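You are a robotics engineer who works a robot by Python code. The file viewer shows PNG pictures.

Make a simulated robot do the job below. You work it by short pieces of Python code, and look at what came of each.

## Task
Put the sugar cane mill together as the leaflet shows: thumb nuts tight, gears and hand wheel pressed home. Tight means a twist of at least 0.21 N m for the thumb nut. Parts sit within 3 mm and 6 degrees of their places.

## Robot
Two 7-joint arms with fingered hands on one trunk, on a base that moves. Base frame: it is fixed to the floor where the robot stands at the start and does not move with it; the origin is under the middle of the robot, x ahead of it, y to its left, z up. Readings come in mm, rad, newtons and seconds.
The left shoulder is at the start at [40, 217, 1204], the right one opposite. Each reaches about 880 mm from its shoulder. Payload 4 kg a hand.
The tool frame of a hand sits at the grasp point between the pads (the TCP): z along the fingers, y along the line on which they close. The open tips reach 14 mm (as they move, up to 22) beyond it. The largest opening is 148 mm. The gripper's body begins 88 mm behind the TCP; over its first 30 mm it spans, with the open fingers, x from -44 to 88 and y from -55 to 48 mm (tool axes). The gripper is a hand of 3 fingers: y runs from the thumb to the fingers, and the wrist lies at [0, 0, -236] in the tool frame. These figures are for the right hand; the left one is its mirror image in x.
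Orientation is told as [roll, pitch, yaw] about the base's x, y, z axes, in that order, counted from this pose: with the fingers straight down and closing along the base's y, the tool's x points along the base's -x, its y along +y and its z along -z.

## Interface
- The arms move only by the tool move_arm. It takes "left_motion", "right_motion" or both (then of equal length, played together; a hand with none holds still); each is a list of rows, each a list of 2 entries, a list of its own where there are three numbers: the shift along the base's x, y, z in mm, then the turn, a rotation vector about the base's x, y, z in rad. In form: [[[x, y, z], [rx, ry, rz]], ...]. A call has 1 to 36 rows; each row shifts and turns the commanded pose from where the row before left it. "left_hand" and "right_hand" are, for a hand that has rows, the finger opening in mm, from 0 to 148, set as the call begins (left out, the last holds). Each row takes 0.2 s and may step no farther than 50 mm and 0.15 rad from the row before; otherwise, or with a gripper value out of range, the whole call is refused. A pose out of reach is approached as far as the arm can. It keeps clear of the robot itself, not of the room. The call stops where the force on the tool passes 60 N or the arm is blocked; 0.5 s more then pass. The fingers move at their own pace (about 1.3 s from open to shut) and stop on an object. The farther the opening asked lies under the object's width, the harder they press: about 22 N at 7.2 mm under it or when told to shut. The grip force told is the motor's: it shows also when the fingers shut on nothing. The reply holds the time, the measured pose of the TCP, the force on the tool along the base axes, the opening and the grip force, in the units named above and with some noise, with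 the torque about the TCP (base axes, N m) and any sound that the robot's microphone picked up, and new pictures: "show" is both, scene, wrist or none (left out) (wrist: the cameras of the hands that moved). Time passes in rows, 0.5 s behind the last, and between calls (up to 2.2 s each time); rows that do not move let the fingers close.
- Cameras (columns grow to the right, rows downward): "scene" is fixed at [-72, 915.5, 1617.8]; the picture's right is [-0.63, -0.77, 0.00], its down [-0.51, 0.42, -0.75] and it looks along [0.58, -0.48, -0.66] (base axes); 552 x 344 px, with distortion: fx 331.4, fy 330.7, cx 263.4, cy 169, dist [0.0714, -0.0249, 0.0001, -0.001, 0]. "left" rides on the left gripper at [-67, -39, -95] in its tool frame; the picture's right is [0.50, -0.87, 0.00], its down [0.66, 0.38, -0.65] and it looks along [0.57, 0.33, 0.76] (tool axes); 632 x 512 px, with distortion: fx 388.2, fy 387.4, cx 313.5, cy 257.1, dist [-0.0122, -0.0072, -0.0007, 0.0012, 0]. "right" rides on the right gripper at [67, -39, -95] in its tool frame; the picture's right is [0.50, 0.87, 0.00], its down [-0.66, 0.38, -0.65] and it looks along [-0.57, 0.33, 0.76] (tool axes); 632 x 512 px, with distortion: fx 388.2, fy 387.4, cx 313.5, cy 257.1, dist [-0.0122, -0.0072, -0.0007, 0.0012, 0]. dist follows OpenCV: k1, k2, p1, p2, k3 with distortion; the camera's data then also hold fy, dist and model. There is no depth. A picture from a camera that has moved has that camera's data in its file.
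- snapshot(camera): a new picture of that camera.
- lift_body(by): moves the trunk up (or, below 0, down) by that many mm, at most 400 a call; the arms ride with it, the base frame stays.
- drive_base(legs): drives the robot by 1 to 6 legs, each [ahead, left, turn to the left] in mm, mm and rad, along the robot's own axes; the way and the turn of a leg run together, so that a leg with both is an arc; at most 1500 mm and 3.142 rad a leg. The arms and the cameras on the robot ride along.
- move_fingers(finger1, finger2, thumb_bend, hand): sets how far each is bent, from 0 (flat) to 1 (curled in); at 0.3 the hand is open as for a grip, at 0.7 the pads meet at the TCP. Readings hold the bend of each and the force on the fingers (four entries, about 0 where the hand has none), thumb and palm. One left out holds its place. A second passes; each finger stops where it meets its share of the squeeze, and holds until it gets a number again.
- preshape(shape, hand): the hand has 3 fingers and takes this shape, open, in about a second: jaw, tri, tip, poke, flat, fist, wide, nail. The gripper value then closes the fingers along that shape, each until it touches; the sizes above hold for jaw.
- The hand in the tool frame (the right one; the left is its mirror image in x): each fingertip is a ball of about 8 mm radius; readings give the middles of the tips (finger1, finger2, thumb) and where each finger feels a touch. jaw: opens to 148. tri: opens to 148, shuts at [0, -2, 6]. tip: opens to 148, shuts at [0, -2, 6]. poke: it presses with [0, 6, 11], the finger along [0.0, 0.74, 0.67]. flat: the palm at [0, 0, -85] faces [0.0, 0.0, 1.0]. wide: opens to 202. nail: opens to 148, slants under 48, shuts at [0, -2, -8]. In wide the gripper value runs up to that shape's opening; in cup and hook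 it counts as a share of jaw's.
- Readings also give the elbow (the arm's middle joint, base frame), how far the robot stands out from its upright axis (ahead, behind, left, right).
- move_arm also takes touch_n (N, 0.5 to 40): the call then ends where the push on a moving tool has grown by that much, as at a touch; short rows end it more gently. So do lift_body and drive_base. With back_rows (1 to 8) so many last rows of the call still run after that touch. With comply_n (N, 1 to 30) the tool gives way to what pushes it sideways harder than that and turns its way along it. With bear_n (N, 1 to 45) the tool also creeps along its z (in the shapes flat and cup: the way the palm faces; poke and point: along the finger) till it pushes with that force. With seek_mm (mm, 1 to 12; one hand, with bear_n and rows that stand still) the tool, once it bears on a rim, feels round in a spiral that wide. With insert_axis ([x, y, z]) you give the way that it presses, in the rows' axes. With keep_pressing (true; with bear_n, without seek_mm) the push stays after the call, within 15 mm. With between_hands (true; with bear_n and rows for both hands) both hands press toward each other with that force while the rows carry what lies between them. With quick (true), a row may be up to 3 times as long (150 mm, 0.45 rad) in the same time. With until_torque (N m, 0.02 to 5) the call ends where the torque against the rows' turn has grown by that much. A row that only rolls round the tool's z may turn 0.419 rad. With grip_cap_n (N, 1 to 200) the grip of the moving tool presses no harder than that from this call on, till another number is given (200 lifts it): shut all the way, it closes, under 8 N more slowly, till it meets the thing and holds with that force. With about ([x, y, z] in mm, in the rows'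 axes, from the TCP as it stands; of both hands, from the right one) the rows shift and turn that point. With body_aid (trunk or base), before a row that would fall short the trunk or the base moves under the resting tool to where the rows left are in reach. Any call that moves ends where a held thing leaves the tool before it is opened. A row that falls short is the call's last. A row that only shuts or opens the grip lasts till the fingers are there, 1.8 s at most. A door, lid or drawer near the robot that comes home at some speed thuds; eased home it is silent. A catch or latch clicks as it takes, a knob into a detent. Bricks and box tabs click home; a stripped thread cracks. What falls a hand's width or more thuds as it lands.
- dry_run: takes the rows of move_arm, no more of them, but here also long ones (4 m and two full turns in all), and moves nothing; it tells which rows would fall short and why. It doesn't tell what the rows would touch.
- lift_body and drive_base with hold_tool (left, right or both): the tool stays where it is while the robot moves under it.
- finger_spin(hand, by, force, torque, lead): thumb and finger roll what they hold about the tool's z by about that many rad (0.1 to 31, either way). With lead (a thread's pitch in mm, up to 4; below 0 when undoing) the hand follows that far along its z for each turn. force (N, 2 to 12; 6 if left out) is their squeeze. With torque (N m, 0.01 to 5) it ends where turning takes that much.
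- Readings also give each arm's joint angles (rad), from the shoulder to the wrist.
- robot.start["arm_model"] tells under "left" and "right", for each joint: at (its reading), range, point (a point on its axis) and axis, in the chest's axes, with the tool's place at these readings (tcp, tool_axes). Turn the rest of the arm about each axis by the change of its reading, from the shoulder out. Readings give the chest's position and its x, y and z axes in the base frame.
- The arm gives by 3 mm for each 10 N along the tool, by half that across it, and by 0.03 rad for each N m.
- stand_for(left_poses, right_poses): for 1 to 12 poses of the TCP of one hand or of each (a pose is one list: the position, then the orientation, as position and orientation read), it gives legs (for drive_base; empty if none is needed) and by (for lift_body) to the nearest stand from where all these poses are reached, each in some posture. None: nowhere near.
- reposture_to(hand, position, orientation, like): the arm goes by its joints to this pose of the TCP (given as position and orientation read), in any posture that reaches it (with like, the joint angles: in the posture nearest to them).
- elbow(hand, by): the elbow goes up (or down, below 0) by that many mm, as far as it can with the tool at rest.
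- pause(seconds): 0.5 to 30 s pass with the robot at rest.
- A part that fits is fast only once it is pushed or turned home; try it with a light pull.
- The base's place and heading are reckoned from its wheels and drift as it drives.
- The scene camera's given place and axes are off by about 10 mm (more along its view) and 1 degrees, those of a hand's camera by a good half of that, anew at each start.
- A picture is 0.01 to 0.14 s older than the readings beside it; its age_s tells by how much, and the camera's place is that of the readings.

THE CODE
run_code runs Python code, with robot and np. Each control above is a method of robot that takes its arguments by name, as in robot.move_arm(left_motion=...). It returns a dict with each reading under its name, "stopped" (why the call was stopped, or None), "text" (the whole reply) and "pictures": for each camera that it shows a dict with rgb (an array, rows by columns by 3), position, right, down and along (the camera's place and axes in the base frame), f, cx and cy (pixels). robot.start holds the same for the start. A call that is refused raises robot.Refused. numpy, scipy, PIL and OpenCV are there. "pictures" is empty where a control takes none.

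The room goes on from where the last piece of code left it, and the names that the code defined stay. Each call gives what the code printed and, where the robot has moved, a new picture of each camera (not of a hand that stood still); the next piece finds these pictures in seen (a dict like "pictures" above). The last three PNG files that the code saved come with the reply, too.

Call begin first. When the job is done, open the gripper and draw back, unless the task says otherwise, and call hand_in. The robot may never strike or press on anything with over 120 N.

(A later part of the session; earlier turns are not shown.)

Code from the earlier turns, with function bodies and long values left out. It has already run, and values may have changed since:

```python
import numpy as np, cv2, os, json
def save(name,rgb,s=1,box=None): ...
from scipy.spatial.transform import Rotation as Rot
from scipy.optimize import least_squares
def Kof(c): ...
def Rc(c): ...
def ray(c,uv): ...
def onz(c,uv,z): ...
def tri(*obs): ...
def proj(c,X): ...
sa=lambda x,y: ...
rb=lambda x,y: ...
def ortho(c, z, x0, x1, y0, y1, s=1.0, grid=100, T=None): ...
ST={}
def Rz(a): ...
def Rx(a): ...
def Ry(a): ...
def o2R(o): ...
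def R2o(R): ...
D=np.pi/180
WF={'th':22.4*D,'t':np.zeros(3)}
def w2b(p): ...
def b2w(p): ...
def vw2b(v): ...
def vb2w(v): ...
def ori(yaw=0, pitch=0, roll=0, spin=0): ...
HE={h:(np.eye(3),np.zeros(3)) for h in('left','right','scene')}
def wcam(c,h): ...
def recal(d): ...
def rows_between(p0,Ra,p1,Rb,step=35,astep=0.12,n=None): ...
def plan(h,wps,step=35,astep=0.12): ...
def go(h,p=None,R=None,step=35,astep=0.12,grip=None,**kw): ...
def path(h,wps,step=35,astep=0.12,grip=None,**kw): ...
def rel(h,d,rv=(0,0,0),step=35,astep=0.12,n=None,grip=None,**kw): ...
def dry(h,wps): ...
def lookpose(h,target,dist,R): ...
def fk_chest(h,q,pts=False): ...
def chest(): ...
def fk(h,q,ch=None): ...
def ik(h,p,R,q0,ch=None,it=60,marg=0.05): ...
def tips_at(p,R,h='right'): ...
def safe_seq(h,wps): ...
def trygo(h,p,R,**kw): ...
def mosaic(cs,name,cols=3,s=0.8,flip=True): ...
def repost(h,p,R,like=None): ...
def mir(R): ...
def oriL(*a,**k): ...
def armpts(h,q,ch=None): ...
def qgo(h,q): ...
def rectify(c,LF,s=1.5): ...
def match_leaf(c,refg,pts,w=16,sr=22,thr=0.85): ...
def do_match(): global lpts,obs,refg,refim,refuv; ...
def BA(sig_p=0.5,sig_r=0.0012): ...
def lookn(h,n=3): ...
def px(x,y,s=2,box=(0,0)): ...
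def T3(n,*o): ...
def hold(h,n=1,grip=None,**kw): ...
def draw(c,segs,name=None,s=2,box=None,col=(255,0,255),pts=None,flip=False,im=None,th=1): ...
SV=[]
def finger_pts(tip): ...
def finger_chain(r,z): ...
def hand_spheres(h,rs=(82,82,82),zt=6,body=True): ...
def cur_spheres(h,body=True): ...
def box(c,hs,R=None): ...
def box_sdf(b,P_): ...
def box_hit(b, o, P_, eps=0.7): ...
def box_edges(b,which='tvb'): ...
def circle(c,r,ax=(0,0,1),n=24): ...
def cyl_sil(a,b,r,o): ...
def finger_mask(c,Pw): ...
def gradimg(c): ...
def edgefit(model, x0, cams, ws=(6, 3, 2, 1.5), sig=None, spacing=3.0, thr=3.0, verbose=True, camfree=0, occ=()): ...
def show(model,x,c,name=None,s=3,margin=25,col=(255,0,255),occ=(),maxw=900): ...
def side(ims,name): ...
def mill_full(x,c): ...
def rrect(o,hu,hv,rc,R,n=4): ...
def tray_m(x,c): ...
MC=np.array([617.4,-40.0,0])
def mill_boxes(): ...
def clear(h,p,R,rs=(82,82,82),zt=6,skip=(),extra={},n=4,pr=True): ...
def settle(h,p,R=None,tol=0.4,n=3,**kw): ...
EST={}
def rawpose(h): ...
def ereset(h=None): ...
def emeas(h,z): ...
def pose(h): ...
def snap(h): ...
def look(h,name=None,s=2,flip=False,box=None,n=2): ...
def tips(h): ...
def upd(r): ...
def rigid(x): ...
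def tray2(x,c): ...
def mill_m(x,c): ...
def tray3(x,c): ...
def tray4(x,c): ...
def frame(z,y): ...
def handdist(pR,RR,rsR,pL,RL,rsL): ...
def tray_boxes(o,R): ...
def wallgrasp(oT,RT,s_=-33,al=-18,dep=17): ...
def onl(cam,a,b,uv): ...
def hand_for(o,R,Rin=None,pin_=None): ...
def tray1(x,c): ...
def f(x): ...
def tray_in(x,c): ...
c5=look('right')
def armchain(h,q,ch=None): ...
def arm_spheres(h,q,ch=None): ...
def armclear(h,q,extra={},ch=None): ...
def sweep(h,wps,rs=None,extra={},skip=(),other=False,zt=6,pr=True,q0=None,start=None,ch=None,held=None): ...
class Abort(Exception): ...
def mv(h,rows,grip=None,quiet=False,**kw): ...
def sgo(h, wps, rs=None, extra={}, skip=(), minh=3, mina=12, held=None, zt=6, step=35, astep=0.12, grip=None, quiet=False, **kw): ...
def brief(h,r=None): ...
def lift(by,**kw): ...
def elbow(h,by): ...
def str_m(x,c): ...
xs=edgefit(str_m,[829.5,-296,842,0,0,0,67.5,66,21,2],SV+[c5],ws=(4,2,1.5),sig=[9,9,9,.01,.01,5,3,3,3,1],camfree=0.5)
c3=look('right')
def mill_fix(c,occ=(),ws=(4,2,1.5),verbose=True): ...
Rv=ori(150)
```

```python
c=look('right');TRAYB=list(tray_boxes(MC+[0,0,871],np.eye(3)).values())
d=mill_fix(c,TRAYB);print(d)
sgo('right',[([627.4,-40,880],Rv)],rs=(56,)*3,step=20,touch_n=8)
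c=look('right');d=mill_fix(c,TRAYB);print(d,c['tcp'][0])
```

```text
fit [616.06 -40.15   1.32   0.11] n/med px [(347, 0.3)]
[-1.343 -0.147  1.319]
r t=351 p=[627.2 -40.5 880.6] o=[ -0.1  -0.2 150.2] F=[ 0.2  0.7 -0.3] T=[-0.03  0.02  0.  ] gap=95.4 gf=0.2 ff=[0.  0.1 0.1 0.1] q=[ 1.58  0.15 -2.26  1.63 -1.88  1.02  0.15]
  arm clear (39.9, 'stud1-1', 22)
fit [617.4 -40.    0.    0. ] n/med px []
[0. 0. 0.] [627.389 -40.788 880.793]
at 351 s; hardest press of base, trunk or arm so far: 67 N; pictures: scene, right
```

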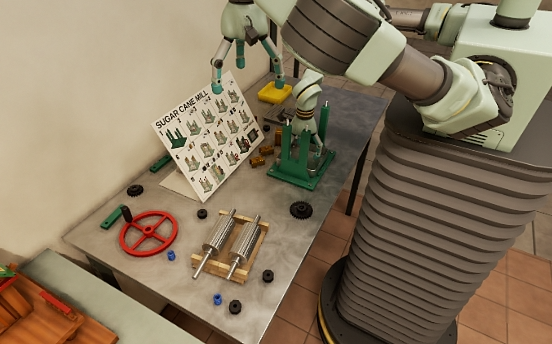

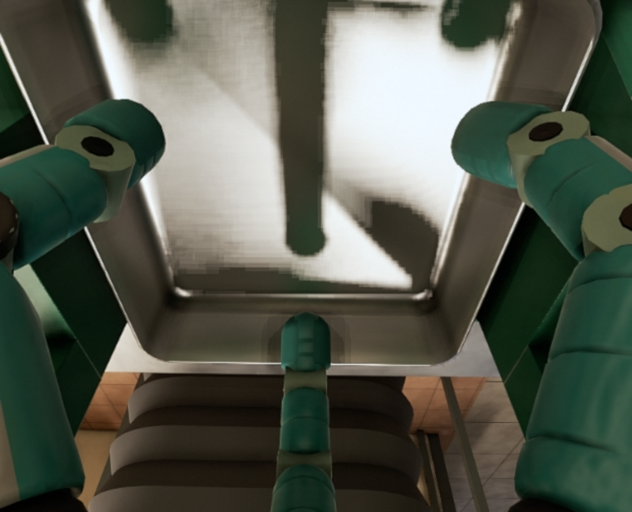

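```python
sgo('right',[([627.0,-40,855.5],Rv)],rs=(56,)*3,step=5,touch_n=4,skip=('plate',))
for g in(108,114,118,121.5):
    hold('right',2,g);tips('right')
    if max(ST['right_finger forces'])>3: break
c=look('right');xt=edgefit(tray1,[*MC[:2],871,0,0,0],[c],ws=(8,3,1.5),sig=[20,20,3,.01,.01,10]);print(c['tcp'][0])
```

```text
r t=353 p=[626.7 -40.3 855.3] o=[ -0.3   0.2 149.7] F=[0.  0.6 0. ] T=[-0.02 -0.02  0.02] gap=95.4 gf=0.0 ff=[0.1 0.  0.1 0. ] q=[ 1.52  0.15 -2.26  1.58 -1.93  1.02  0.17]
  arm clear (27.0, 'stud1-1', 22)
r t=354 p=[626.6 -40.1 855. ] o=[ -0.4   0.3 149.7] F=[-0.1  0.7 -0.5] T=[-0.01  0.01 -0.01] gap=108.9 gf=0.0 ff=[0.6 0.  0.  0.1] q=[ 1.52  0.15 -2.26  1.58 -1.93  1.02  0.17]
  tips r [62.4 62.1 62.4] z [5.5 5.7 5.9] bend [0.41, 0.41, 0.41] {'right_touch': [[64.4, 42.1, -15.2], None, None]}
r t=355 p=[626.6 -40.1 855. ] o=[ -0.4   0.3 149.8] F=[ 0.3 -0.  -0.3] T=[-0.03  0.02  0.06] gap=115.9 gf=0.0 ff=[0.5 0.  0.  0.1] q=[ 1.52  0.15 -2.26  1.58 -1.93  1.02  0.16]
  tips r [66.2 64.3 64.9] z [6.  6.  5.7] bend [0.38, 0.39, 0.39] {'right_touch': [[67.4, 44.2, -15.2], None, None]}
r t=356 p=[626.5 -40.  854.7] o=[ -0.3   0.1 149.7] F=[ 1.   0.8 -0.7] T=[0.02 0.01 0.03] gap=117.2 gf=0.1 ff=[0.6 1.1 0.  0. ] q=[ 1.52  0.15 -2.26  1.58 -1.93  1.02  0.17]
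  tips r [67.5 65.3 66.4] z [6.7 6.3 5.9] bend [0.38, 0.39, 0.38] {'right_touch': [[66.8, 44.2, -15.6], [-70.0, 41.7, -14.3], None]}
r t=357 p=[626.2 -39.7 854.9] o=[ -0.2   0.1 149.7] F=[-0.4 -0.6 -0.8] T=[-0.02 -0.06  0.  ] gap=120.4 gf=0.1 ff=[3.4 1.9 3.5 0.1] q=[ 1.52  0.15 -2.26  1.58 -1.94  1.02  0.17]
  tips r [67.4 69.2 66.4] z [6.  5.6 5.9] bend [0.38, 0.37, 0.38] {'right_touch': [[67.0, 43.0, -15.1], [-71.3, 41.3, -16.1], [-3.1, -77.3, -17.9]]}
fit [621.82 -41.22 872.94   0.     0.    -0.02] n/med px [(42, 0.07)]
[626.224 -40.    854.78 ]
at 357 s; hardest press of base, trunk or arm so far: 67 N; pictures: scene, right
```

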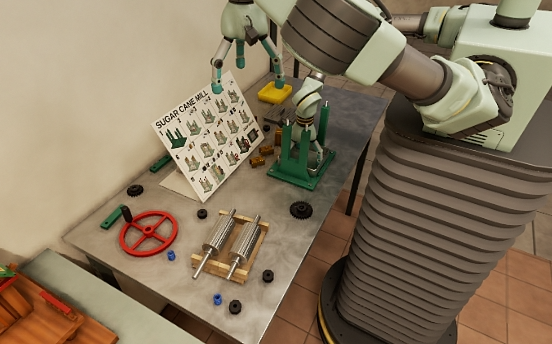

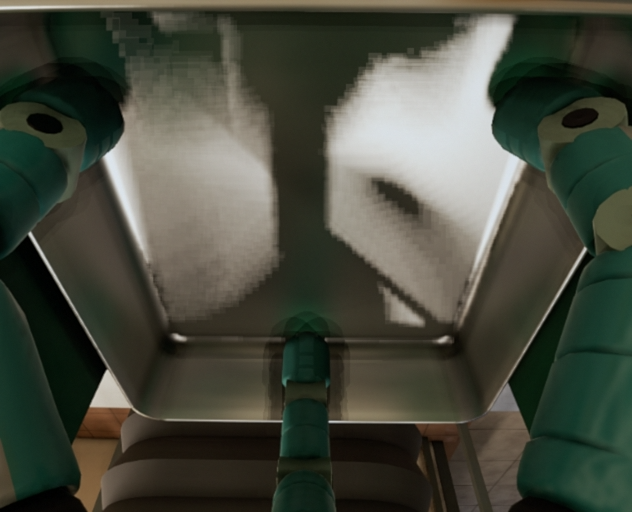

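```python
hold('right',2,96,quiet=True)
sgo('right',[([627,-40,1130],Rv)],rs=(56,)*3,skip=('plate',),quiet=True)
sgo('right',[([600,-40,1130],ori(60)),([560,-45,1120],ori(5,22,0,-30))],rs=(82,)*3,grip=148)
c3=look('right');mill_fix(c3,TRAYB)
xt=edgefit(tray1,[*MC[:2],871,0,0,0],[c3],ws=(5,3,1.5),sig=[20,20,.01,.01,.01,10],occ=list(mill_boxes().values()))
save('a.png',ortho(c3,871,520,720,-140,60,4,20))
```

```text
r t=368 p=[ 559.7  -44.8 1120.2] o=[-11.7  18.9 -26.6] F=[-0.3  0.8  0.7] T=[ 0.02  0.   -0.04] gap=147.1 gf=0.0 ff=[0. 0. 0. 0.] q=[ 1.98  0.23 -2.07  1.71 -1.3   1.57  2.71]
fit [617.53 -39.48  -0.19   0.04] n/med px [(433, 0.26)]
fit [615.27 -40.69 871.    -0.    -0.     0.02] n/med px [(116, 0.33)]
at 368 s; hardest press of base, trunk or arm so far: 67 N; pictures: scene, right, a.png
```

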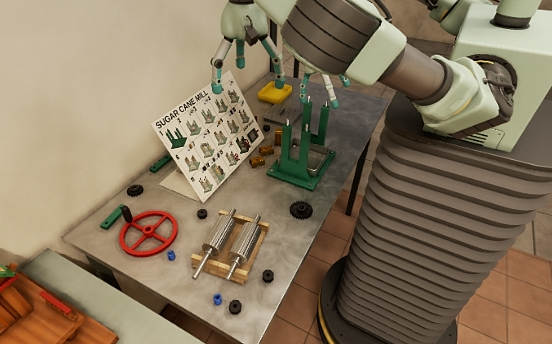

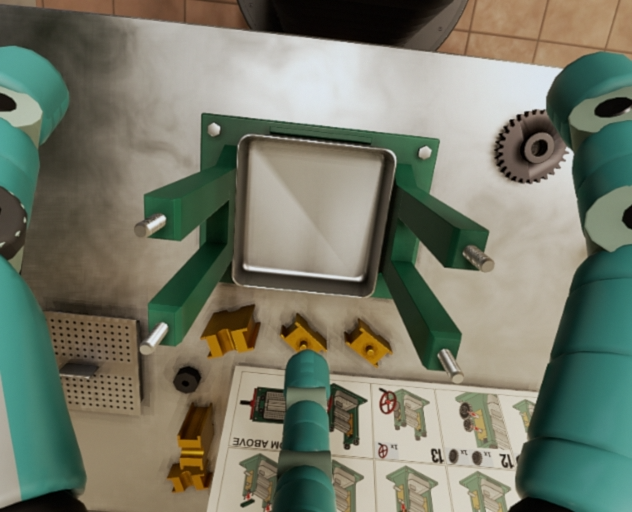

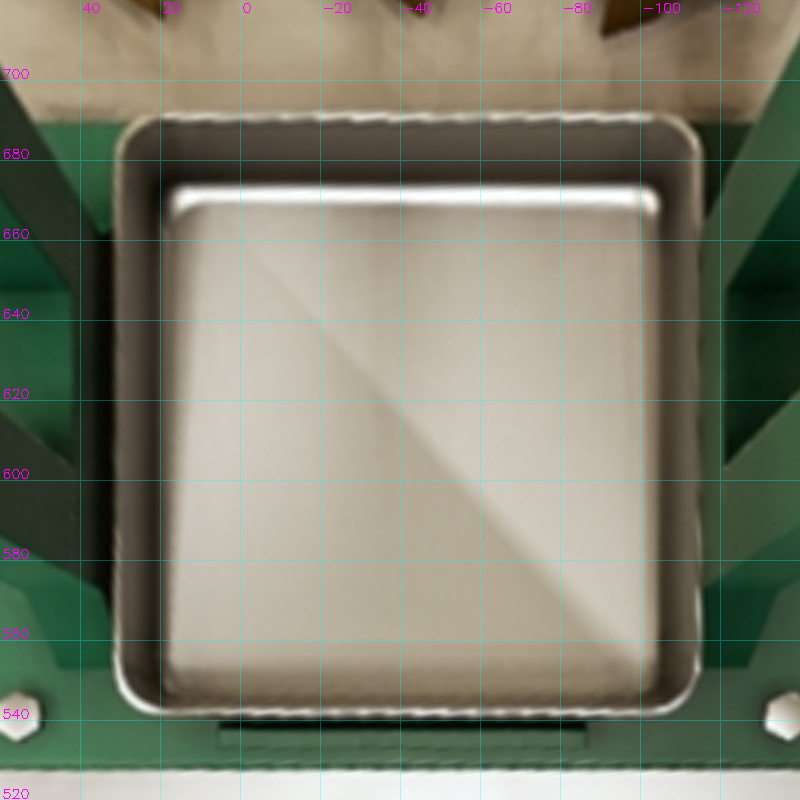

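```python
sgo('right',[([600,-40,1130],ori(60)),([627.5,-38.3,1130],Rv)],rs=(82,)*3,grip=96,quiet=True)
sgo('right',[([627.5,-38.3,880],Rv)],rs=(56,)*3,step=25,quiet=True)
sgo('right',[([627.5,-38.3,855.5],Rv)],rs=(56,)*3,step=5,touch_n=4,skip=('plate',))
for g in(112,117,121):
    hold('right',2,g);tips('right')
    if max(ST['right_finger forces'])>2.5: break
rel('right',[0.8,0,0]);hold('right',2,96,quiet=True)
sgo('right',[([628,-38.5,1130],Rv)],rs=(56,)*3,skip=('plate',),quiet=True)
sgo('right',[([600,-40,1130],ori(60)),([560,-45,1120],ori(5,22,0,-30))],rs=(82,)*3,grip=148)
c3=look('right');mill_fix(c3,TRAYB)
save('a.png',ortho(c3,871,520,720,-140,60,4,20))
```

```text
r t=380 p=[628.2 -38.2 855.5] o=[  0.2   0.1 150. ] F=[ 0.1  0.2 -0.1] T=[ 0.01  0.02 -0.01] gap=96.0 gf=0.1 ff=[0.1 0.1 0.  0. ] q=[ 1.49  0.15 -2.23  1.55 -1.94  1.05  0.12]
  arm clear (28.9, 'stud11', 22)
r t=381 p=[628.4 -38.1 855.5] o=[  0.1   0.1 150. ] F=[-0.8  0.1 -0.1] T=[0.   0.01 0.03] gap=110.0 gf=0.1 ff=[0.  0.  0.  0.1] q=[ 1.49  0.15 -2.23  1.55 -1.94  1.05  0.13]
  tips r [63.1 63.1 64.4] z [6.  6.4 6. ] bend [0.4, 0.4, 0.41] {}
r t=382 p=[628.4 -38.1 855.5] o=[  0.1   0.1 150. ] F=[-0.6 -1.2 -1.5] T=[-0.03 -0.02 -0.03] gap=117.3 gf=0.1 ff=[0.1 0.  0.6 0. ] q=[ 1.49  0.15 -2.23  1.55 -1.94  1.05  0.13]
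  tips r [66.5 65.8 66.4] z [6.2 6.5 5.7] bend [0.38, 0.38, 0.39] {'right_touch': [None, None, [-3.6, -77.2, -17.6]]}
r t=383 p=[628.4 -38.1 855.5] o=[  0.1   0.1 150.1] F=[-0.  -0.9 -0.2] T=[ 0.04 -0.02 -0.03] gap=120.4 gf=0.1 ff=[2.2 0.  2.8 0.1] q=[ 1.49  0.15 -2.23  1.55 -1.94  1.05  0.13]
  tips r [66.5 68.6 68.1] z [6.2 6.4 6.8] bend [0.38, 0.37, 0.38] {'right_touch': [[66.3, 43.1, -14.5], None, [-3.5, -77.2, -17.1]]}
r t=384 p=[629.4 -38.1 855.4] o=[  0.1   0.1 150.1] F=[-0.3  0.6  0.3] T=[ 0.04 -0.02  0.06] gap=119.6 gf=0.0 ff=[4.6 0.  4.3 0. ] q=[ 1.49  0.15 -2.23  1.54 -1.94  1.05  0.12]
r t=395 p=[ 560.1  -45.  1120. ] o=[-11.6  18.7 -26.8] F=[-1.3 -0.7  0.4] T=[-0.01  0.02  0.01] gap=146.2 gf=0.0 ff=[0.  0.  0.1 0.1] q=[ 1.98  0.23 -2.07  1.71 -1.3   1.57  2.71]
fit [616.49 -39.74  -0.87   0.08] n/med px [(436, 0.27)]
at 395 s; hardest press of base, trunk or arm so far: 67 N; pictures: scene, a.png
```

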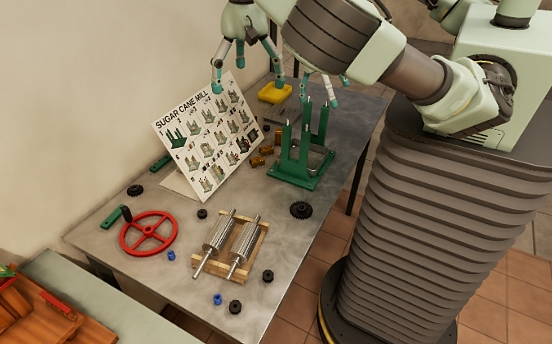

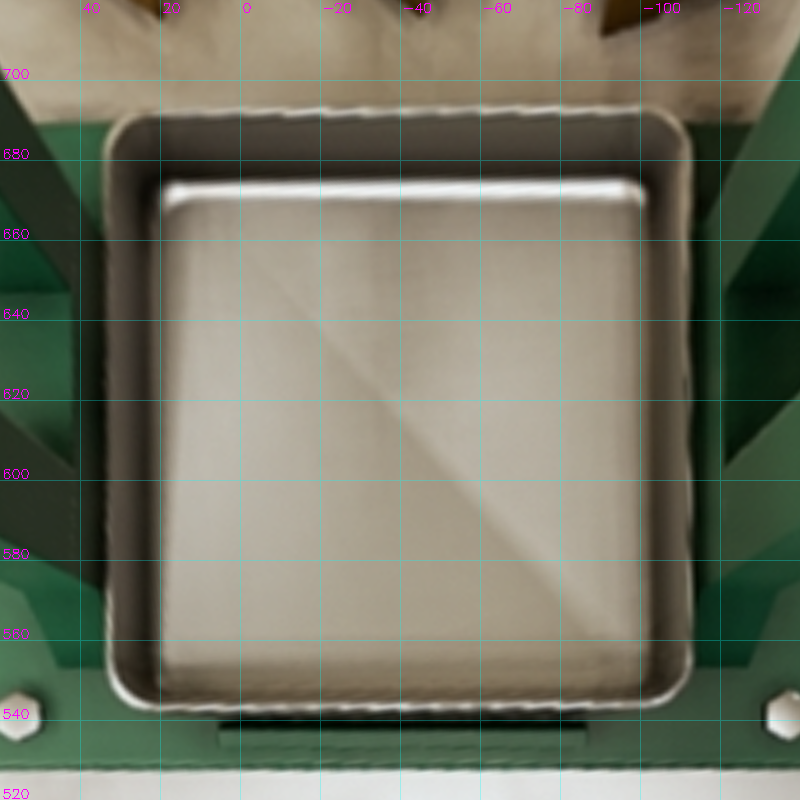

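```python
def relift(z_target,holdh='both'):
    by=z_target-chest()[0][2]
    if abs(by)>8: lift(by,hold_tool=holdh)
STR=np.array([830.3,-296.4,841.5])
Rv=ori(150)
sgo('right',[([640,-280,1130],ori(60)),([740,-296,1020],Rv)],rs=(82,)*3,quiet=True)
relift(1150)
brief('left');brief('right')
pg=STR+[2.5,0,11+6]
sweep('right',[(pg+[0,0,50],Rv),(pg,Rv)],(25,)*3);print(safe_seq('right',[(pg+[0,0,50],Rv),(pg,Rv)]))
```

```text
chest [ 173.   -1. 1148.] [-320.0, 186.0] None
l t=404 p=[ 638.1  299.2 1309. ] o=[ -0.2   0.3 160.1] F=[ 0.6 -0.1 -0.6] T=[ 0.02 -0.02  0.01] gap=127.6 gf=0.1 ff=[0.1 0.1 0.  0. ] q=[ 2.62  0.52 -2.27  1.07 -1.78  2.52  0.61]
r t=404 p=[ 740.2 -296.1 1020.6] o=[ -0.1  -0.2 149.6] F=[-0.4  0.4  0.9] T=[0.05 0.01 0.02] gap=146.2 gf=0.1 ff=[0.  0.  0.1 0.1] q=[ 2.11  0.62 -2.22  1.33 -1.57  1.67 -1.03]
  hand (73.0, 'table', 'f1', 1.0) arm (157.2, 'stud-1-1', 8)  
  hand (23.0, 'table', 'f1', 1.0) arm (137.1, 'stud-1-1', 8)  
every row is in reach
at 404 s; hardest press of base, trunk or arm so far: 67 N; pictures: scene, right
```

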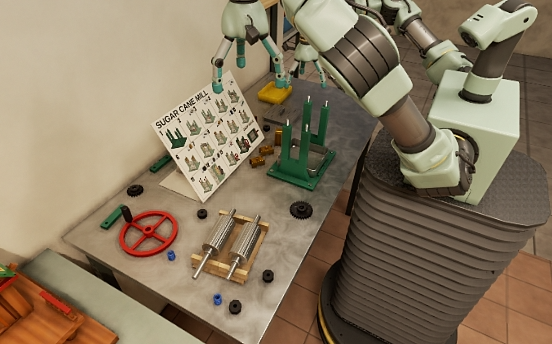

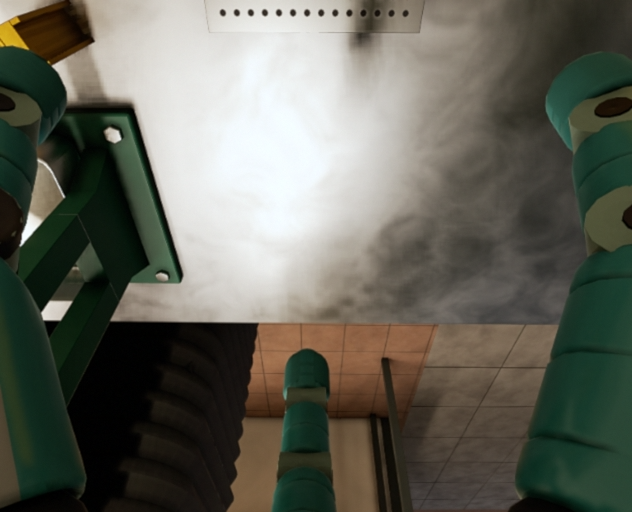

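```python
sgo('right',[(pg+[0,0,40],Rv)],rs=(25,)*3,grip=36,quiet=True)
c=look('right');xs2=edgefit(str_m,xs,[c],ws=(5,2,1.5),sig=[5,5,2,.01,.01,2,.01,.01,.01,.01])
pg=np.array([xs2[0]+2.5,xs2[1],858.5])
go('right',pg,Rv,step=6,touch_n=4)
hold('right',1,0,quiet=True,grip_cap_n=16);hold('right',4);tips('right')
rel('right',[0,0,30],step=5);hold('right',4);tips('right')
c=look('right');p,R=c['tcp']
xs3=edgefit(str_m,[*(p+[-2.5,0,-17]),0,0,0,*xs[6:]],[c],ws=(10,5,2,1.5),sig=[3,3,3,5,5,5,.01,.01,.01,.01],spacing=2);show(str_m,xs3,c,'a.png');print(xs3[:3]-p)
```

```text
fit [ 829.21 -297.09  840.36   -0.      0.     -0.11   68.76   66.69   20.99    1.76] n/med px [(59, 0.19)]
r t=408 p=[ 831.4 -297.6  859.2] o=[ -0.1   0.2 150.2] F=[ 0.3  0.3 -0.4] T=[-0.02  0.02  0.  ] gap=35.4 gf=0.0 ff=[0.1 0.1 0.  0. ] q=[ 1.66  0.38 -2.16  0.7  -1.52  1.52 -1.28]
r t=412 p=[ 831. -297.  860.] o=[ -0.1   0.3 150.2] F=[-0.5  0.8 -0.8] T=[-0.01 -0.01  0.01] gap=1.4 gf=11.0 ff=[ 0.1 11.8  0.   0. ] q=[ 1.66  0.38 -2.16  0.7  -1.52  1.52 -1.27]
  tips r [5.6 9.9 8.3] z [4.7 5.8 5.6] bend [0.71, 0.68, 0.69] {'right_touch': [None, [-5.9, 2.5, 6.7], None]}
r t=413 p=[ 830.7 -297.4  890.1] o=[ -0.1   0.3 150.2] F=[-0.4 -0.2 -1.2] T=[-0.   -0.01 -0.02] gap=1.4 gf=16.1 ff=[ 0.  15.6  0.   0. ] q=[ 1.72  0.39 -2.17  0.74 -1.53  1.57 -1.28]
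r t=414 p=[ 830.7 -297.4  890.1] o=[ -0.1   0.3 150.2] F=[ 0.3 -0.7 -2.6] T=[-0.02  0.03 -0.02] gap=1.4 gf=16.0 ff=[ 0.1 15.7  0.1  0. ] q=[ 1.72  0.39 -2.17  0.73 -1.53  1.57 -1.28]
  tips r [5.6 9.9 7.1] z [4.7 5.8 5. ] bend [0.71, 0.69, 0.69] {'right_touch': [None, [-4.8, 3.7, 6.4], None]}
fit [ 826.94 -297.08  870.81    1.12   -3.23    2.58   68.76   66.69   20.99    1.76] n/med px [(48, 0.23)]
[ -3.487   0.326 -19.346]
at 414 s; hardest press of base, trunk or arm so far: 67 N; pictures: scene, right, a.png
```

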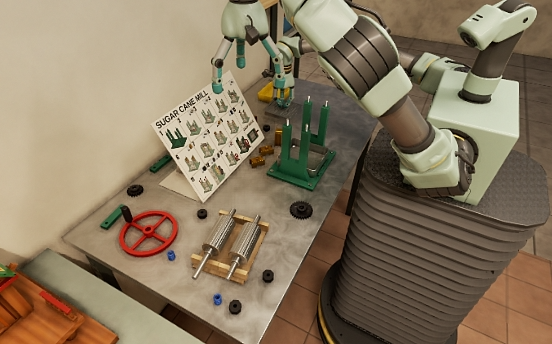

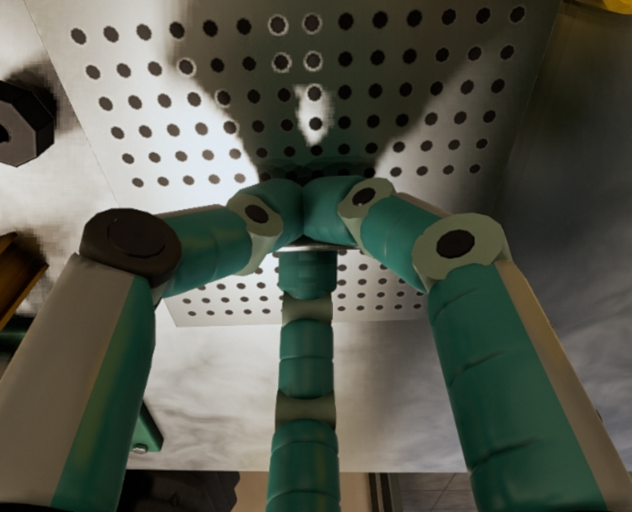

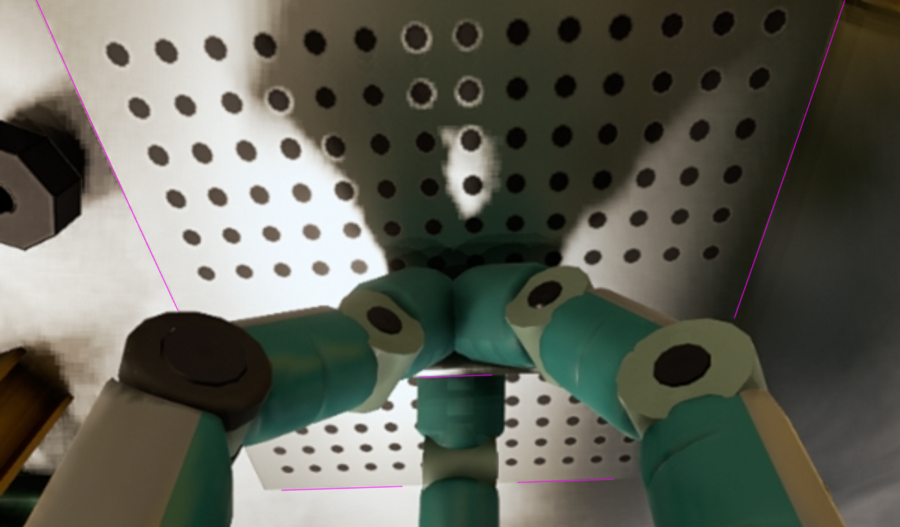

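```python
HOLES=np.array([[a*8.89,b*8.66,0] for a in np.arange(-6.5,7) if abs(a)>1 for b in np.arange(-6.5,7)])
def holefit(c,x0,occ=()):
    g=cv2.cvtColor(c['rgb'],cv2.COLOR_RGB2GRAY).astype(np.float32);x=np.array(x0[:6],float)
    for it in range(3):
        o,R=rigid(x);Pw=HOLES@R.T+o;uv=proj(c,Pw);ok=~finger_mask(c,Pw)&(uv>12).all(1)&(uv[:,0]<620)&(uv[:,1]<500)
        for b in occ: ok&=~box_hit(b,c['position'],Pw,-3)
        ob=[];idx=[]
        for i in np.where(ok)[0]:
            w=int(max(2,0.42*min(np.linalg.norm(proj(c,Pw[i]+R[:,0]*8.7)-uv[i]),np.linalg.norm(proj(c,Pw[i]+R[:,1]*8.7)-uv[i]))))
            x_,y_=uv[i].round().astype(int);pt=g[max(0,y_-w):y_+w+1,max(0,x_-w):x_+w+1]
            if pt.shape!=(2*w+1,2*w+1): continue
            m=np.median(pt);wt=np.maximum(0.85*m-pt,0)
            if wt.sum()<1e-3 or pt.min()>0.75*m: continue
            yy,xx=np.mgrid[-w:w+1,-w:w+1];ob.append([x_+(wt*xx).sum()/wt.sum(),y_+(wt*yy).sum()/wt.sum()]);idx.append(i)
        ob=np.array(ob)
        s=least_squares(lambda x:(proj(c,HOLES[idx]@rigid(x)[1].T+x[:3])-ob).ravel(),x,loss='cauchy',f_scale=.5);x=s.x
    print('holes',len(idx),x.round(2),np.median(np.abs(s.fun)).round(2));return x
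xh=holefit(c,xs3);print(xh[:3]-p)
o,Rs=rigid(xh);Rin=R.T@Rs;pin_=R.T@(o-p)
held=np.array([[*(pin_+Rin@[a,b,z]),2] for a in(-67,-33,0,33,67) for b in(-65,65) for z in(0,-18)])
sgo('right',[([760,-296,1000],None)],held=held,quiet=True,step=20)
relift(1300)
pf,Rf=hand_for(MC+[0,0,1100],np.eye(3),Rin,pin_);print(pf,R2o(Rf)/D)
sgo('right',[([680,-290,1125],None),(pf,Rf)],held=held,step=20);tips('right')
c=look('right');p,R=c['tcp'];xh=holefit(c,[*(p+R@pin_),*(Rot.from_matrix(R@Rin).as_euler('xyz')/D)])
```

```text
holes 105 [ 827.   -296.95  871.21    0.57   -3.      3.1 ] 0.12
[ -3.429   0.457 -18.942]
chest [ 174.   -0. 1300.] [-471.0, 35.0] None
[ 621.787  -40.458 1118.743] [  1.993  -1.922 147.025]
r t=425 p=[ 621.7  -39.  1119.6] o=[  1.8  -2.3 146.9] F=[ 0.3 -0.5 -0.8] T=[-0.   -0.03  0.  ] gap=1.4 gf=16.5 ff=[ 0.  15.6  0.1  0. ] q=[ 2.    0.27 -1.98  1.76 -1.58  1.48 -0.11]
  tips r [5.6 9.9 7.1] z [4.7 5.8 5. ] bend [0.71, 0.69, 0.69] {'right_touch': [None, [-4.9, 2.4, 6.1], None]}
holes 105 [ 617.51  -38.3  1100.68    0.53   -0.2     0.3 ] 0.13
at 425 s; hardest press of base, trunk or arm so far: 67 N; pictures: scene, right
```

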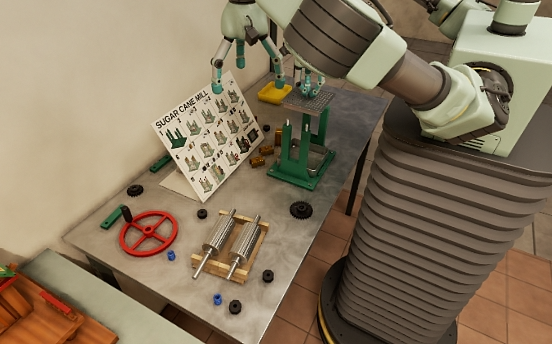

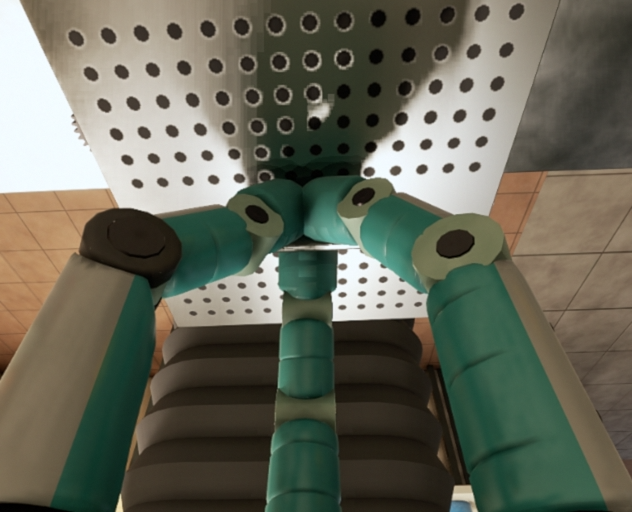

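```python
pf,Rf=hand_for(np.array([617,-40,905.]),np.eye(3),Rin,pin_)
sgo('right',[(pf,Rf)],held=held,step=15,minh=2,touch_n=6)
c=look('right');p,R=c['tcp'];xh=holefit(c,[*(p+R@pin_),*(Rot.from_matrix(R@Rin).as_euler('xyz')/D)])
draw(c,tray1([617.4,-40,871,0,0,0],c)[0],'a.png',1.5)
```

```text
r t=433 p=[621.3 -41.7 924.5] o=[  2.2  -1.9 146.9] F=[-0.3  0.3 -1.5] T=[-0.03 -0.03  0.02] gap=1.4 gf=15.3 ff=[ 0.  15.4  0.   0. ] q=[ 1.64  0.21 -2.15  1.69 -1.84  1.2   0.1 ]
holes 104 [617.5  -41.49 905.91   0.09  -0.42   0.43] 0.15
at 433 s; hardest press of base, trunk or arm so far: 67 N; pictures: scene, right, a.png
```

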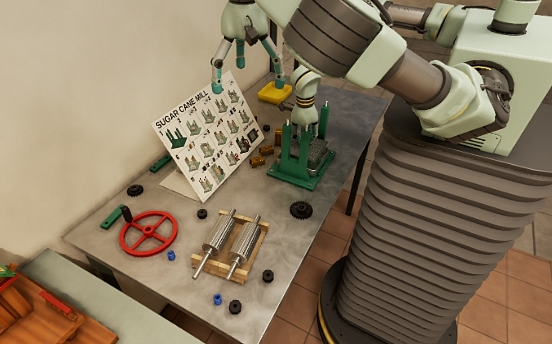

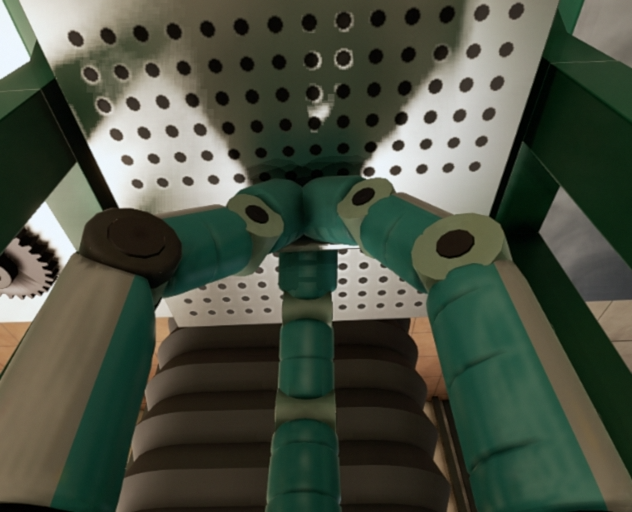

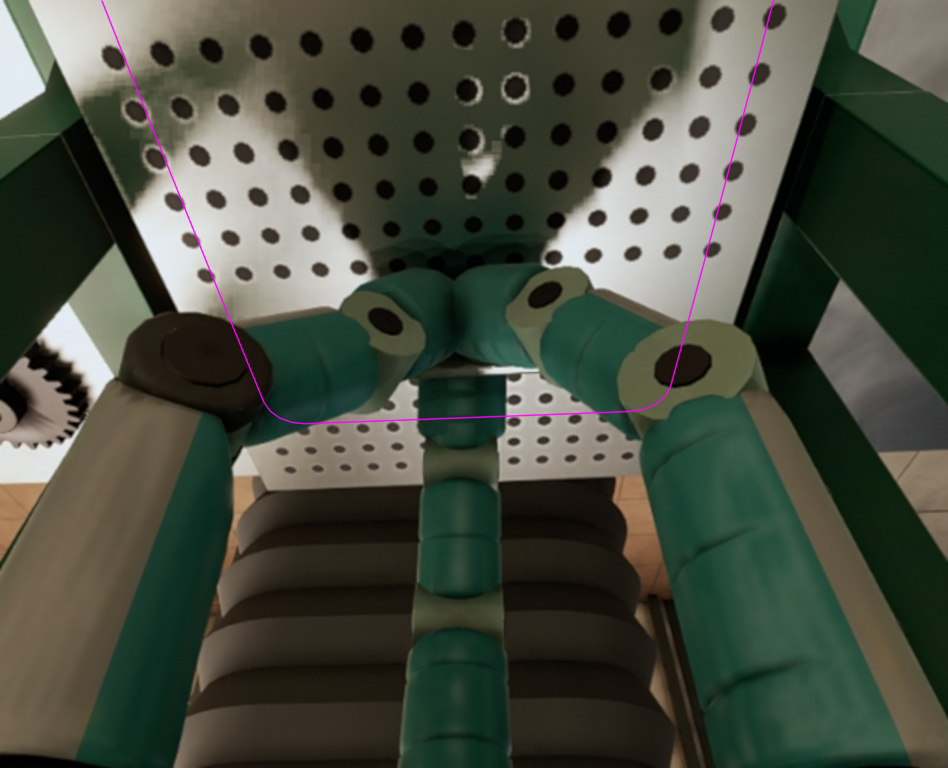

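```python
import inspect
def _mv0(h,rows,grip=None,quiet=False,**kw):
    for i in range(0,len(rows),36):
        ch=rows[i:i+36];a={h+'_motion':ch}
        if grip is not None and i==0: a[h+'_hand']=float(grip)
        old=rawpose(h)[0]
        r=upd(robot.move_arm(**a,**kw))
        dp=vb2w(np.sum([x[0] for x in ch],0));e=EST[h];L=np.linalg.norm(dp)
        if any(k in kw for k in('bear_n','comply_n','about','back_rows','body_aid')) or 'out of reach' in r['text'] or 'blocked' in r['text']: ereset(h)
        else:
            if r['stopped'] and L>0:
                d=dp/L;e['p']=e['p']+d*((rawpose(h)[0]-e['p'])@d);e['v']=e['v']+0.02+10*d*d
            else: e['p']=e['p']+dp;e['v']=e['v']+min(0.06,0.015+L*0.0003)
            if np.linalg.norm(rawpose(h)[0]-old)>0.35: emeas(h,rawpose(h)[0]);e['cam']=None
        if r['stopped']: break
    if not quiet or r['stopped']: brief(h,r)
    return r
o,Rs=rigid(xh);SB=box(o+[0,0,-1],[68.7,66.7,1],Rs)
xm=edgefit(mill_m,[*MC,0],[c],ws=(8,4,2),sig=[3,3,3,.3],occ=TRAYB+[SB]);show(mill_m,xm,c,'a.png',occ=TRAYB+[SB])
d=xm[:3]-xh[:3];print(d)
rel('right',[0,np.clip(d[1],-2,2),0],quiet=True)
r=sgo('right',[(pose('right')[0]+[0,0,-56],None)],skip=('plate',),step=3,touch_n=4)
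c=look('right');p,R=c['tcp'];xh=holefit(c,[*(p+R@pin_),*(Rot.from_matrix(R@Rin).as_euler('xyz')/D)])
```

```text
fit [615.82 -39.17   0.19   0.08] n/med px [(81, 0.29)]
[  -1.672    2.322 -905.718]
r t=438 p=[621.6 -40.1 878. ] o=[  2.2  -1.9 146.9] F=[-0.2 -0.  -0.3] T=[-0.    0.04 -0.03] gap=1.6 gf=15.7 ff=[ 0.  16.   0.1  0.1] q=[ 1.54  0.18 -2.18  1.6  -1.89  1.15  0.11]
  STOPPED: stopped in row 19 (right hand): the force on the tool changed by as much as was asked; the commanded pose now 
holes 106 [617.33 -39.83 858.79   0.06   0.09   0.57] 0.14
at 438 s; hardest press of base, trunk or arm so far: 67 N; pictures: scene, right, a.png
```

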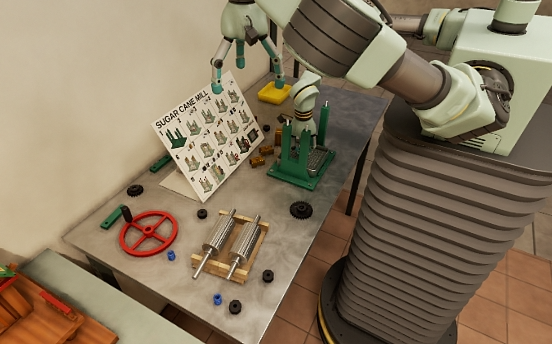

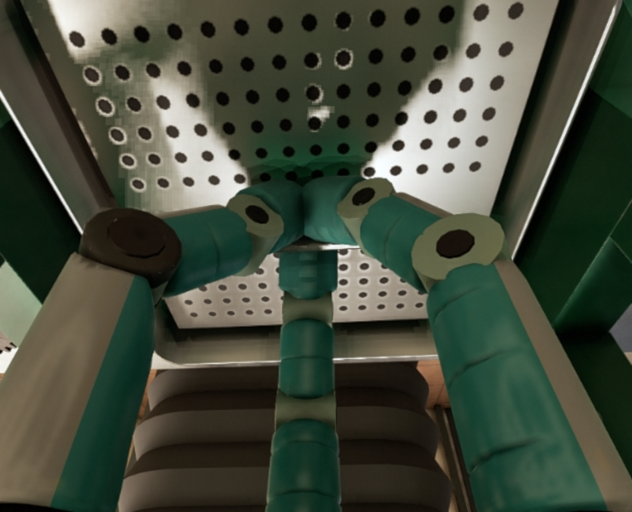

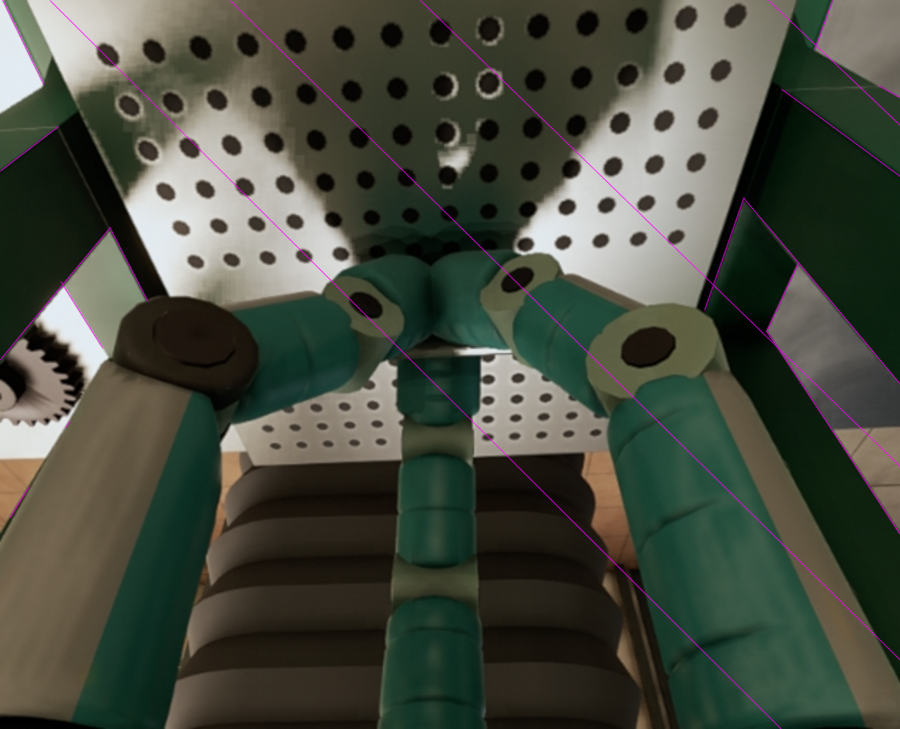

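```python
rel('right',[-1.2,0,0],quiet=True)
r=rel('right',[0,0,-4],step=1,touch_n=5)
hold('right',2,30,quiet=True)
sgo('right',[([621,-40,1130],None)],skip=('plate',),quiet=True)
sgo('right',[([600,-40,1130],ori(60)),([560,-45,1120],ori(5,22,0,-30))],rs=(82,)*3,grip=148)
c3=look('right');mill_fix(c3,TRAYB)
xh=holefit(c3,[617,-40,857,0,0,0],list(mill_boxes().values())+TRAYB[1:])
save('a.png',ortho(c3,857,520,720,-140,60,4,20))
```

```text
r t=440 p=[620.7 -40.2 877.6] o=[  2.1  -1.8 147. ] F=[-0.2  0.1 -1.4] T=[-0.    0.02 -0.02] gap=1.6 gf=15.6 ff=[ 0.1 15.9  0.   0. ] q=[ 1.54  0.18 -2.18  1.6  -1.89  1.15  0.11]
  STOPPED: stopped in row 4 (right hand): the force on the tool changed by as much as was asked; the commanded pose now l
r t=451 p=[ 560.   -44.8 1119.9] o=[-11.3  19.4 -26.7] F=[-0.7 -0.2  0.1] T=[ 0.02 -0.01 -0.01] gap=147.6 gf=0.0 ff=[0. 0. 0. 0.] q=[ 1.95  0.26 -2.    1.7  -1.35  1.64  2.71]
fit [617.34 -40.53   0.25  -0.01] n/med px [(435, 0.26)]
holes 168 [618.47 -39.98 858.81   0.02  -0.31   0.8 ] 0.03
at 451 s; hardest press of base, trunk or arm so far: 67 N; pictures: scene, right, a.png
```

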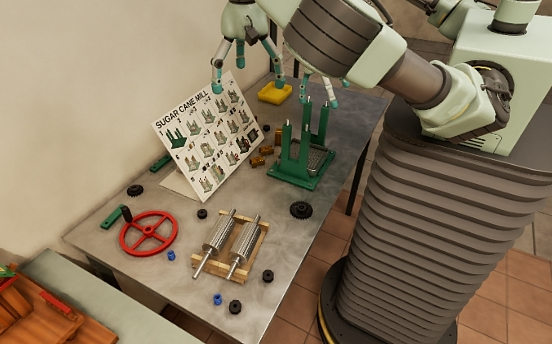

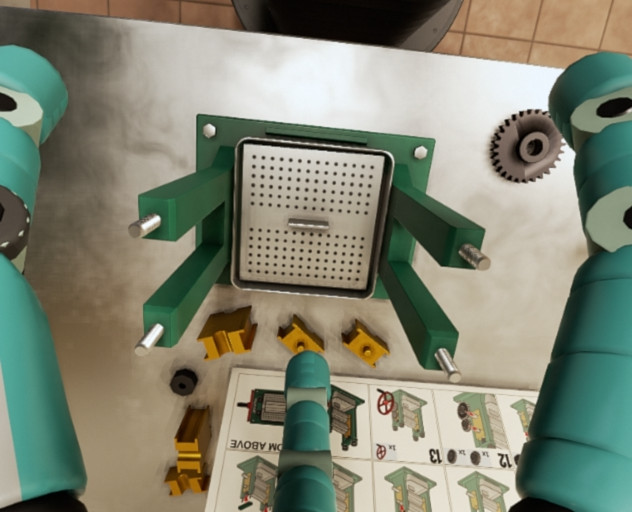

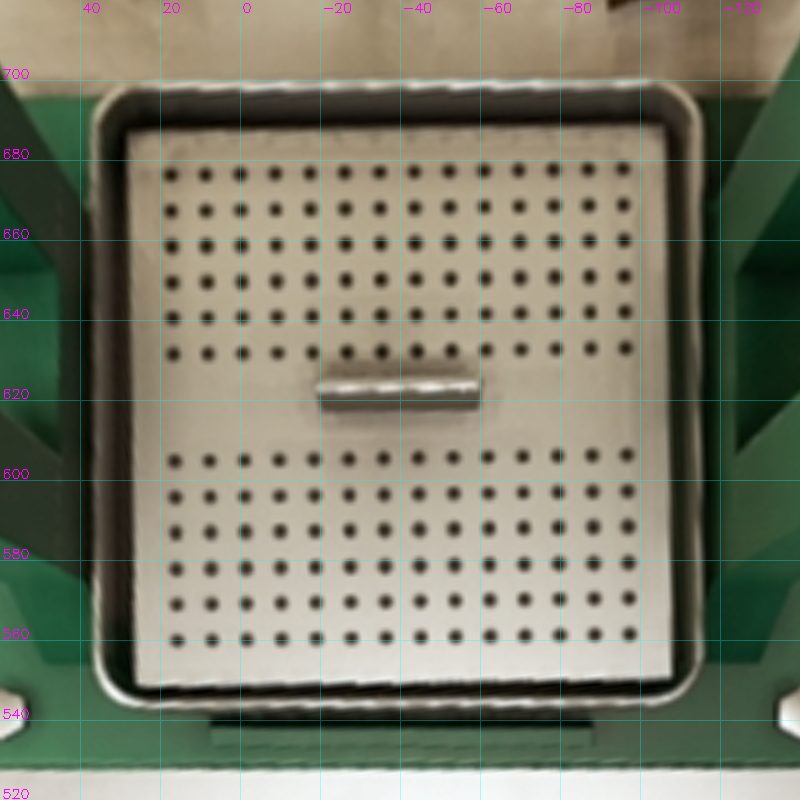

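```python
def block_geo(o,R,H,L=26.5,T=13,Lb=20,Tb=10.7,g=8,top=True,bot=False,peg=False,cam=None):
    f=lambda a,b,z:o+R@[a,b,z];sg=[]
    for sy in(-1,1):
        for z,gr in((H,top),(0,bot)):
            if gr:
                for sx in(-1,1): sg.append([f(sx*g,sy*T,z),f(sx*L,sy*T,z)])
                t=np.linspace(0,np.pi,7);pts=[f(g*np.cos(a),sy*T,z+(-1 if z>0 else 1)*g*np.sin(a)) for a in t];sg+=[[pts[i],pts[i+1]] for i in range(6)]
            else: sg.append([f(-L,sy*T,z),f(L,sy*T,z)])
        for sx in(-1,1): sg.append([f(sx*L,sy*T,0),f(sx*L,sy*T,H)]);sg.append([f(sx*Lb,sy*Tb,H),f(sx*L,sy*Tb,H)])
    for sx in(-1,1):
        sg.append([f(sx*Lb,-Tb,H),f(sx*Lb,Tb,H)]);sg.append([f(sx*Lb,-Tb,0),f(sx*Lb,Tb,0)])
        if top: sg.append([f(sx*g,-T,H),f(sx*g,T,H)])
    z0=g if bot else 0;z1=H-g if top else H
    oc=[box(f(0,0,(z0+z1)/2),[Lb,T,(z1-z0)/2],R)]+[box(f(sx*(Lb+g)/2,0,H/2),[(Lb-g)/2+.7,T,H/2],R) for sx in(-1,1)]+[box(f(sx*(L+Lb-3)/2,sy*(T+Tb)/2,H/2),[(L-Lb+3)/2,(T-Tb)/2+.1,H/2],R) for sx in(-1,1) for sy in(-1,1)]
    return sg,oc
def blk_free(kind):
    def m(x,c): return block_geo(np.array([x[0],x[1],x[2]]),Rz(x[3]*D),*x[4:10],top=kind!='top',bot=kind!='low')
    return m
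xa=edgefit(blk_free('mid'),[756,-116,821,-72.5,60,26.5,13,20,10.7,8],[SV[2],SV[1],SV[0],c3],ws=(5,3,1.5),sig=[9,9,1,9,5,2,2,2,1,2],spacing=2,camfree=0.5)
xb=edgefit(blk_free('mid'),[910.5,-155.5,821,6,*xa[4:]],SV,ws=(5,3,1.5),sig=[9,9,1,9,5,2,2,2,1,2],spacing=2,camfree=0.5)
xc=edgefit(blk_free('low'),[997,-168,821,-76,24,*xa[5:]],SV+[c5],ws=(6,3,1.5),sig=[9,9,1,9,5,.3,.3,.3,.3,2],spacing=2,camfree=0.5)
side([show(blk_free('mid'),xa,SV[2],s=4,margin=10),show(blk_free('mid'),xb,SV[1],s=4,margin=10),show(blk_free('low'),xc,SV[1],s=4,margin=10),show(blk_free('low'),xc,SV[0],s=4,margin=10)],'a.png')
```

```text
fit [ 756.38 -116.12  821.51  -70.86   57.55   25.48   13.3    19.91   10.35    8.38] n/med px [(165, 0.22), (88, 0.21), (47, 0.24), (215, 0.18)]
cam shifts [[0.1, -0.3, -0.0], [-0.0, -0.0, -2.0], [-0.2, 0.0, -0.0], [0.0, 0.1, 0.0]]
fit [ 911.34 -155.26  821.52    3.78   57.34   25.23   13.29   19.74   10.33    8.08] n/med px [(209, 0.24), (216, 0.33), (210, 0.23)]
cam shifts [[-0.0, 0.1, 0.8], [0.1, -0.1, -1.4], [-0.1, -0.0, -0.1]]
fit [1003.08 -169.29  821.06  -74.16   23.45   25.46   13.37   20.2    12.48    8.28] n/med px [(180, 0.21), (179, 0.29), (174, 0.17), (176, 0.29)]
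cam shifts [[1.5, 0.0, 0.1], [-0.1, -2.1, -0.1], [0.1, -0.0, 0.1], [-0.0, 1.0, -0.2]]
at 451 s; hardest press of base, trunk or arm so far: 67 N; pictures: a.png
```

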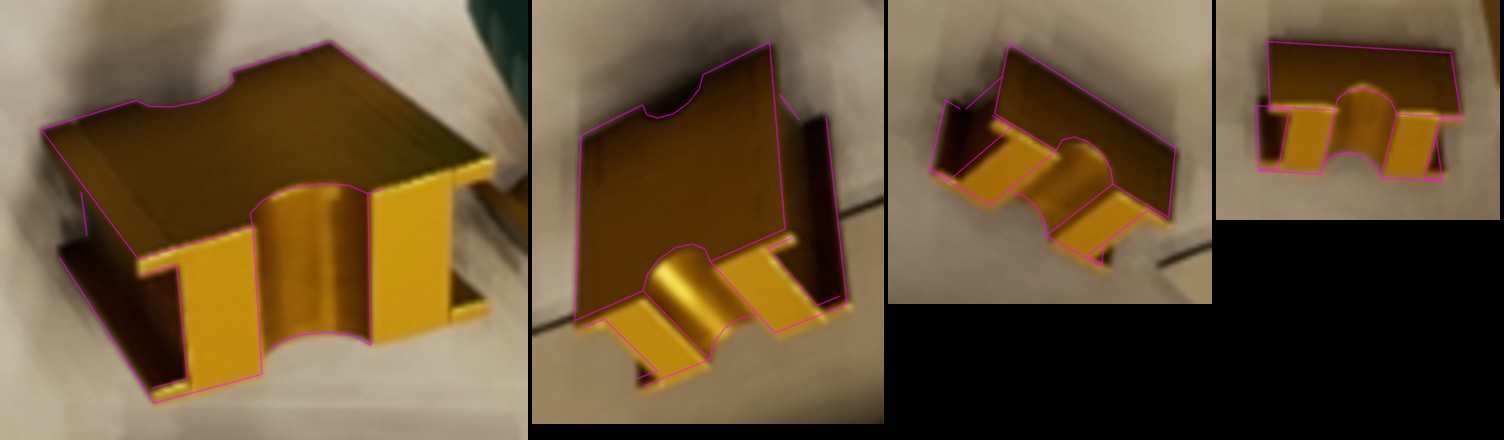

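```python
sgo('right',[([560,-330,1250],ori(60,0,0,0))],quiet=True)
sgo('right',[([540,-420,1300],ori(130,0,0,-30))])
c=look('right');print(chest()[0],ST['robot x, y, heading'],b2w([*ST['robot x, y, heading'][:2],0]),ST['robot x, y, heading'][2]-WF['th'])
cs=look('scene')
# scene camera correction from known points
kp=[([523.7,178,838.4],(1005,632)),([790.5,349,839],(608,650)),([842.3,-172,840],(866,308)),([891.2,479.1,838],(393,715)),([650.4,45,1057.5],(951,281)),([650.4,-125,1057.5],(1035,186)),([1053,367.2,843],(341,553)),([505.8,440.9,839],(872,897)),([536.9,552.5,839],(741,1021)),([821.3,304.9,826],(613,611)),([768,43,850],(830,432))]
def fs(e):
    d=dict(cs);R=cs['R_raw']@Rot.from_rotvec(e[3:]/100).as_matrix();d['position']=cs['p_raw']+cs['R_raw']@e[:3];d['right'],d['down'],d['along']=R.T
    return np.r_[(proj(d,[k[0] for k in kp])-[px(*k[1],4,(50,50)) for k in kp]).ravel(),e/[30,30,30,5,5,5]]
s=least_squares(fs,np.zeros(6));print(s.x,np.abs(s.fun).max());HE['scene']=(Rot.from_rotvec(s.x[3:]/100).as_matrix(),s.x[:3]);recal(cs)
side([ortho(cs,chest()[0][2]-128,-150,500,-330,330,1.2,50),ortho(c,chest()[0][2]-128,-150,500,-330,330,1.2,50)],'a.png')
```

```text
r t=456 p=[ 540.  -420.1 1300.2] o=[ -0.2  -0.3 100. ] F=[ 0.2 -0.4 -0.1] T=[0.   0.01 0.02] gap=147.6 gf=0.2 ff=[0.  0.  0.1 0. ] q=[ 2.64  1.16 -2.18  1.8  -1.99  2.37 -0.48]
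[ 171.413   -1.104 1301.4  ] [153.7, 61.5, 0.385] [165.539  -1.711   0.   ] -0.005953752446729799
[  0.399 -12.158  -7.228   0.546  -0.6    -0.812] 1.0469679066059712
at 456 s; hardest press of base, trunk or arm so far: 67 N; pictures: scene, right, a.png
```

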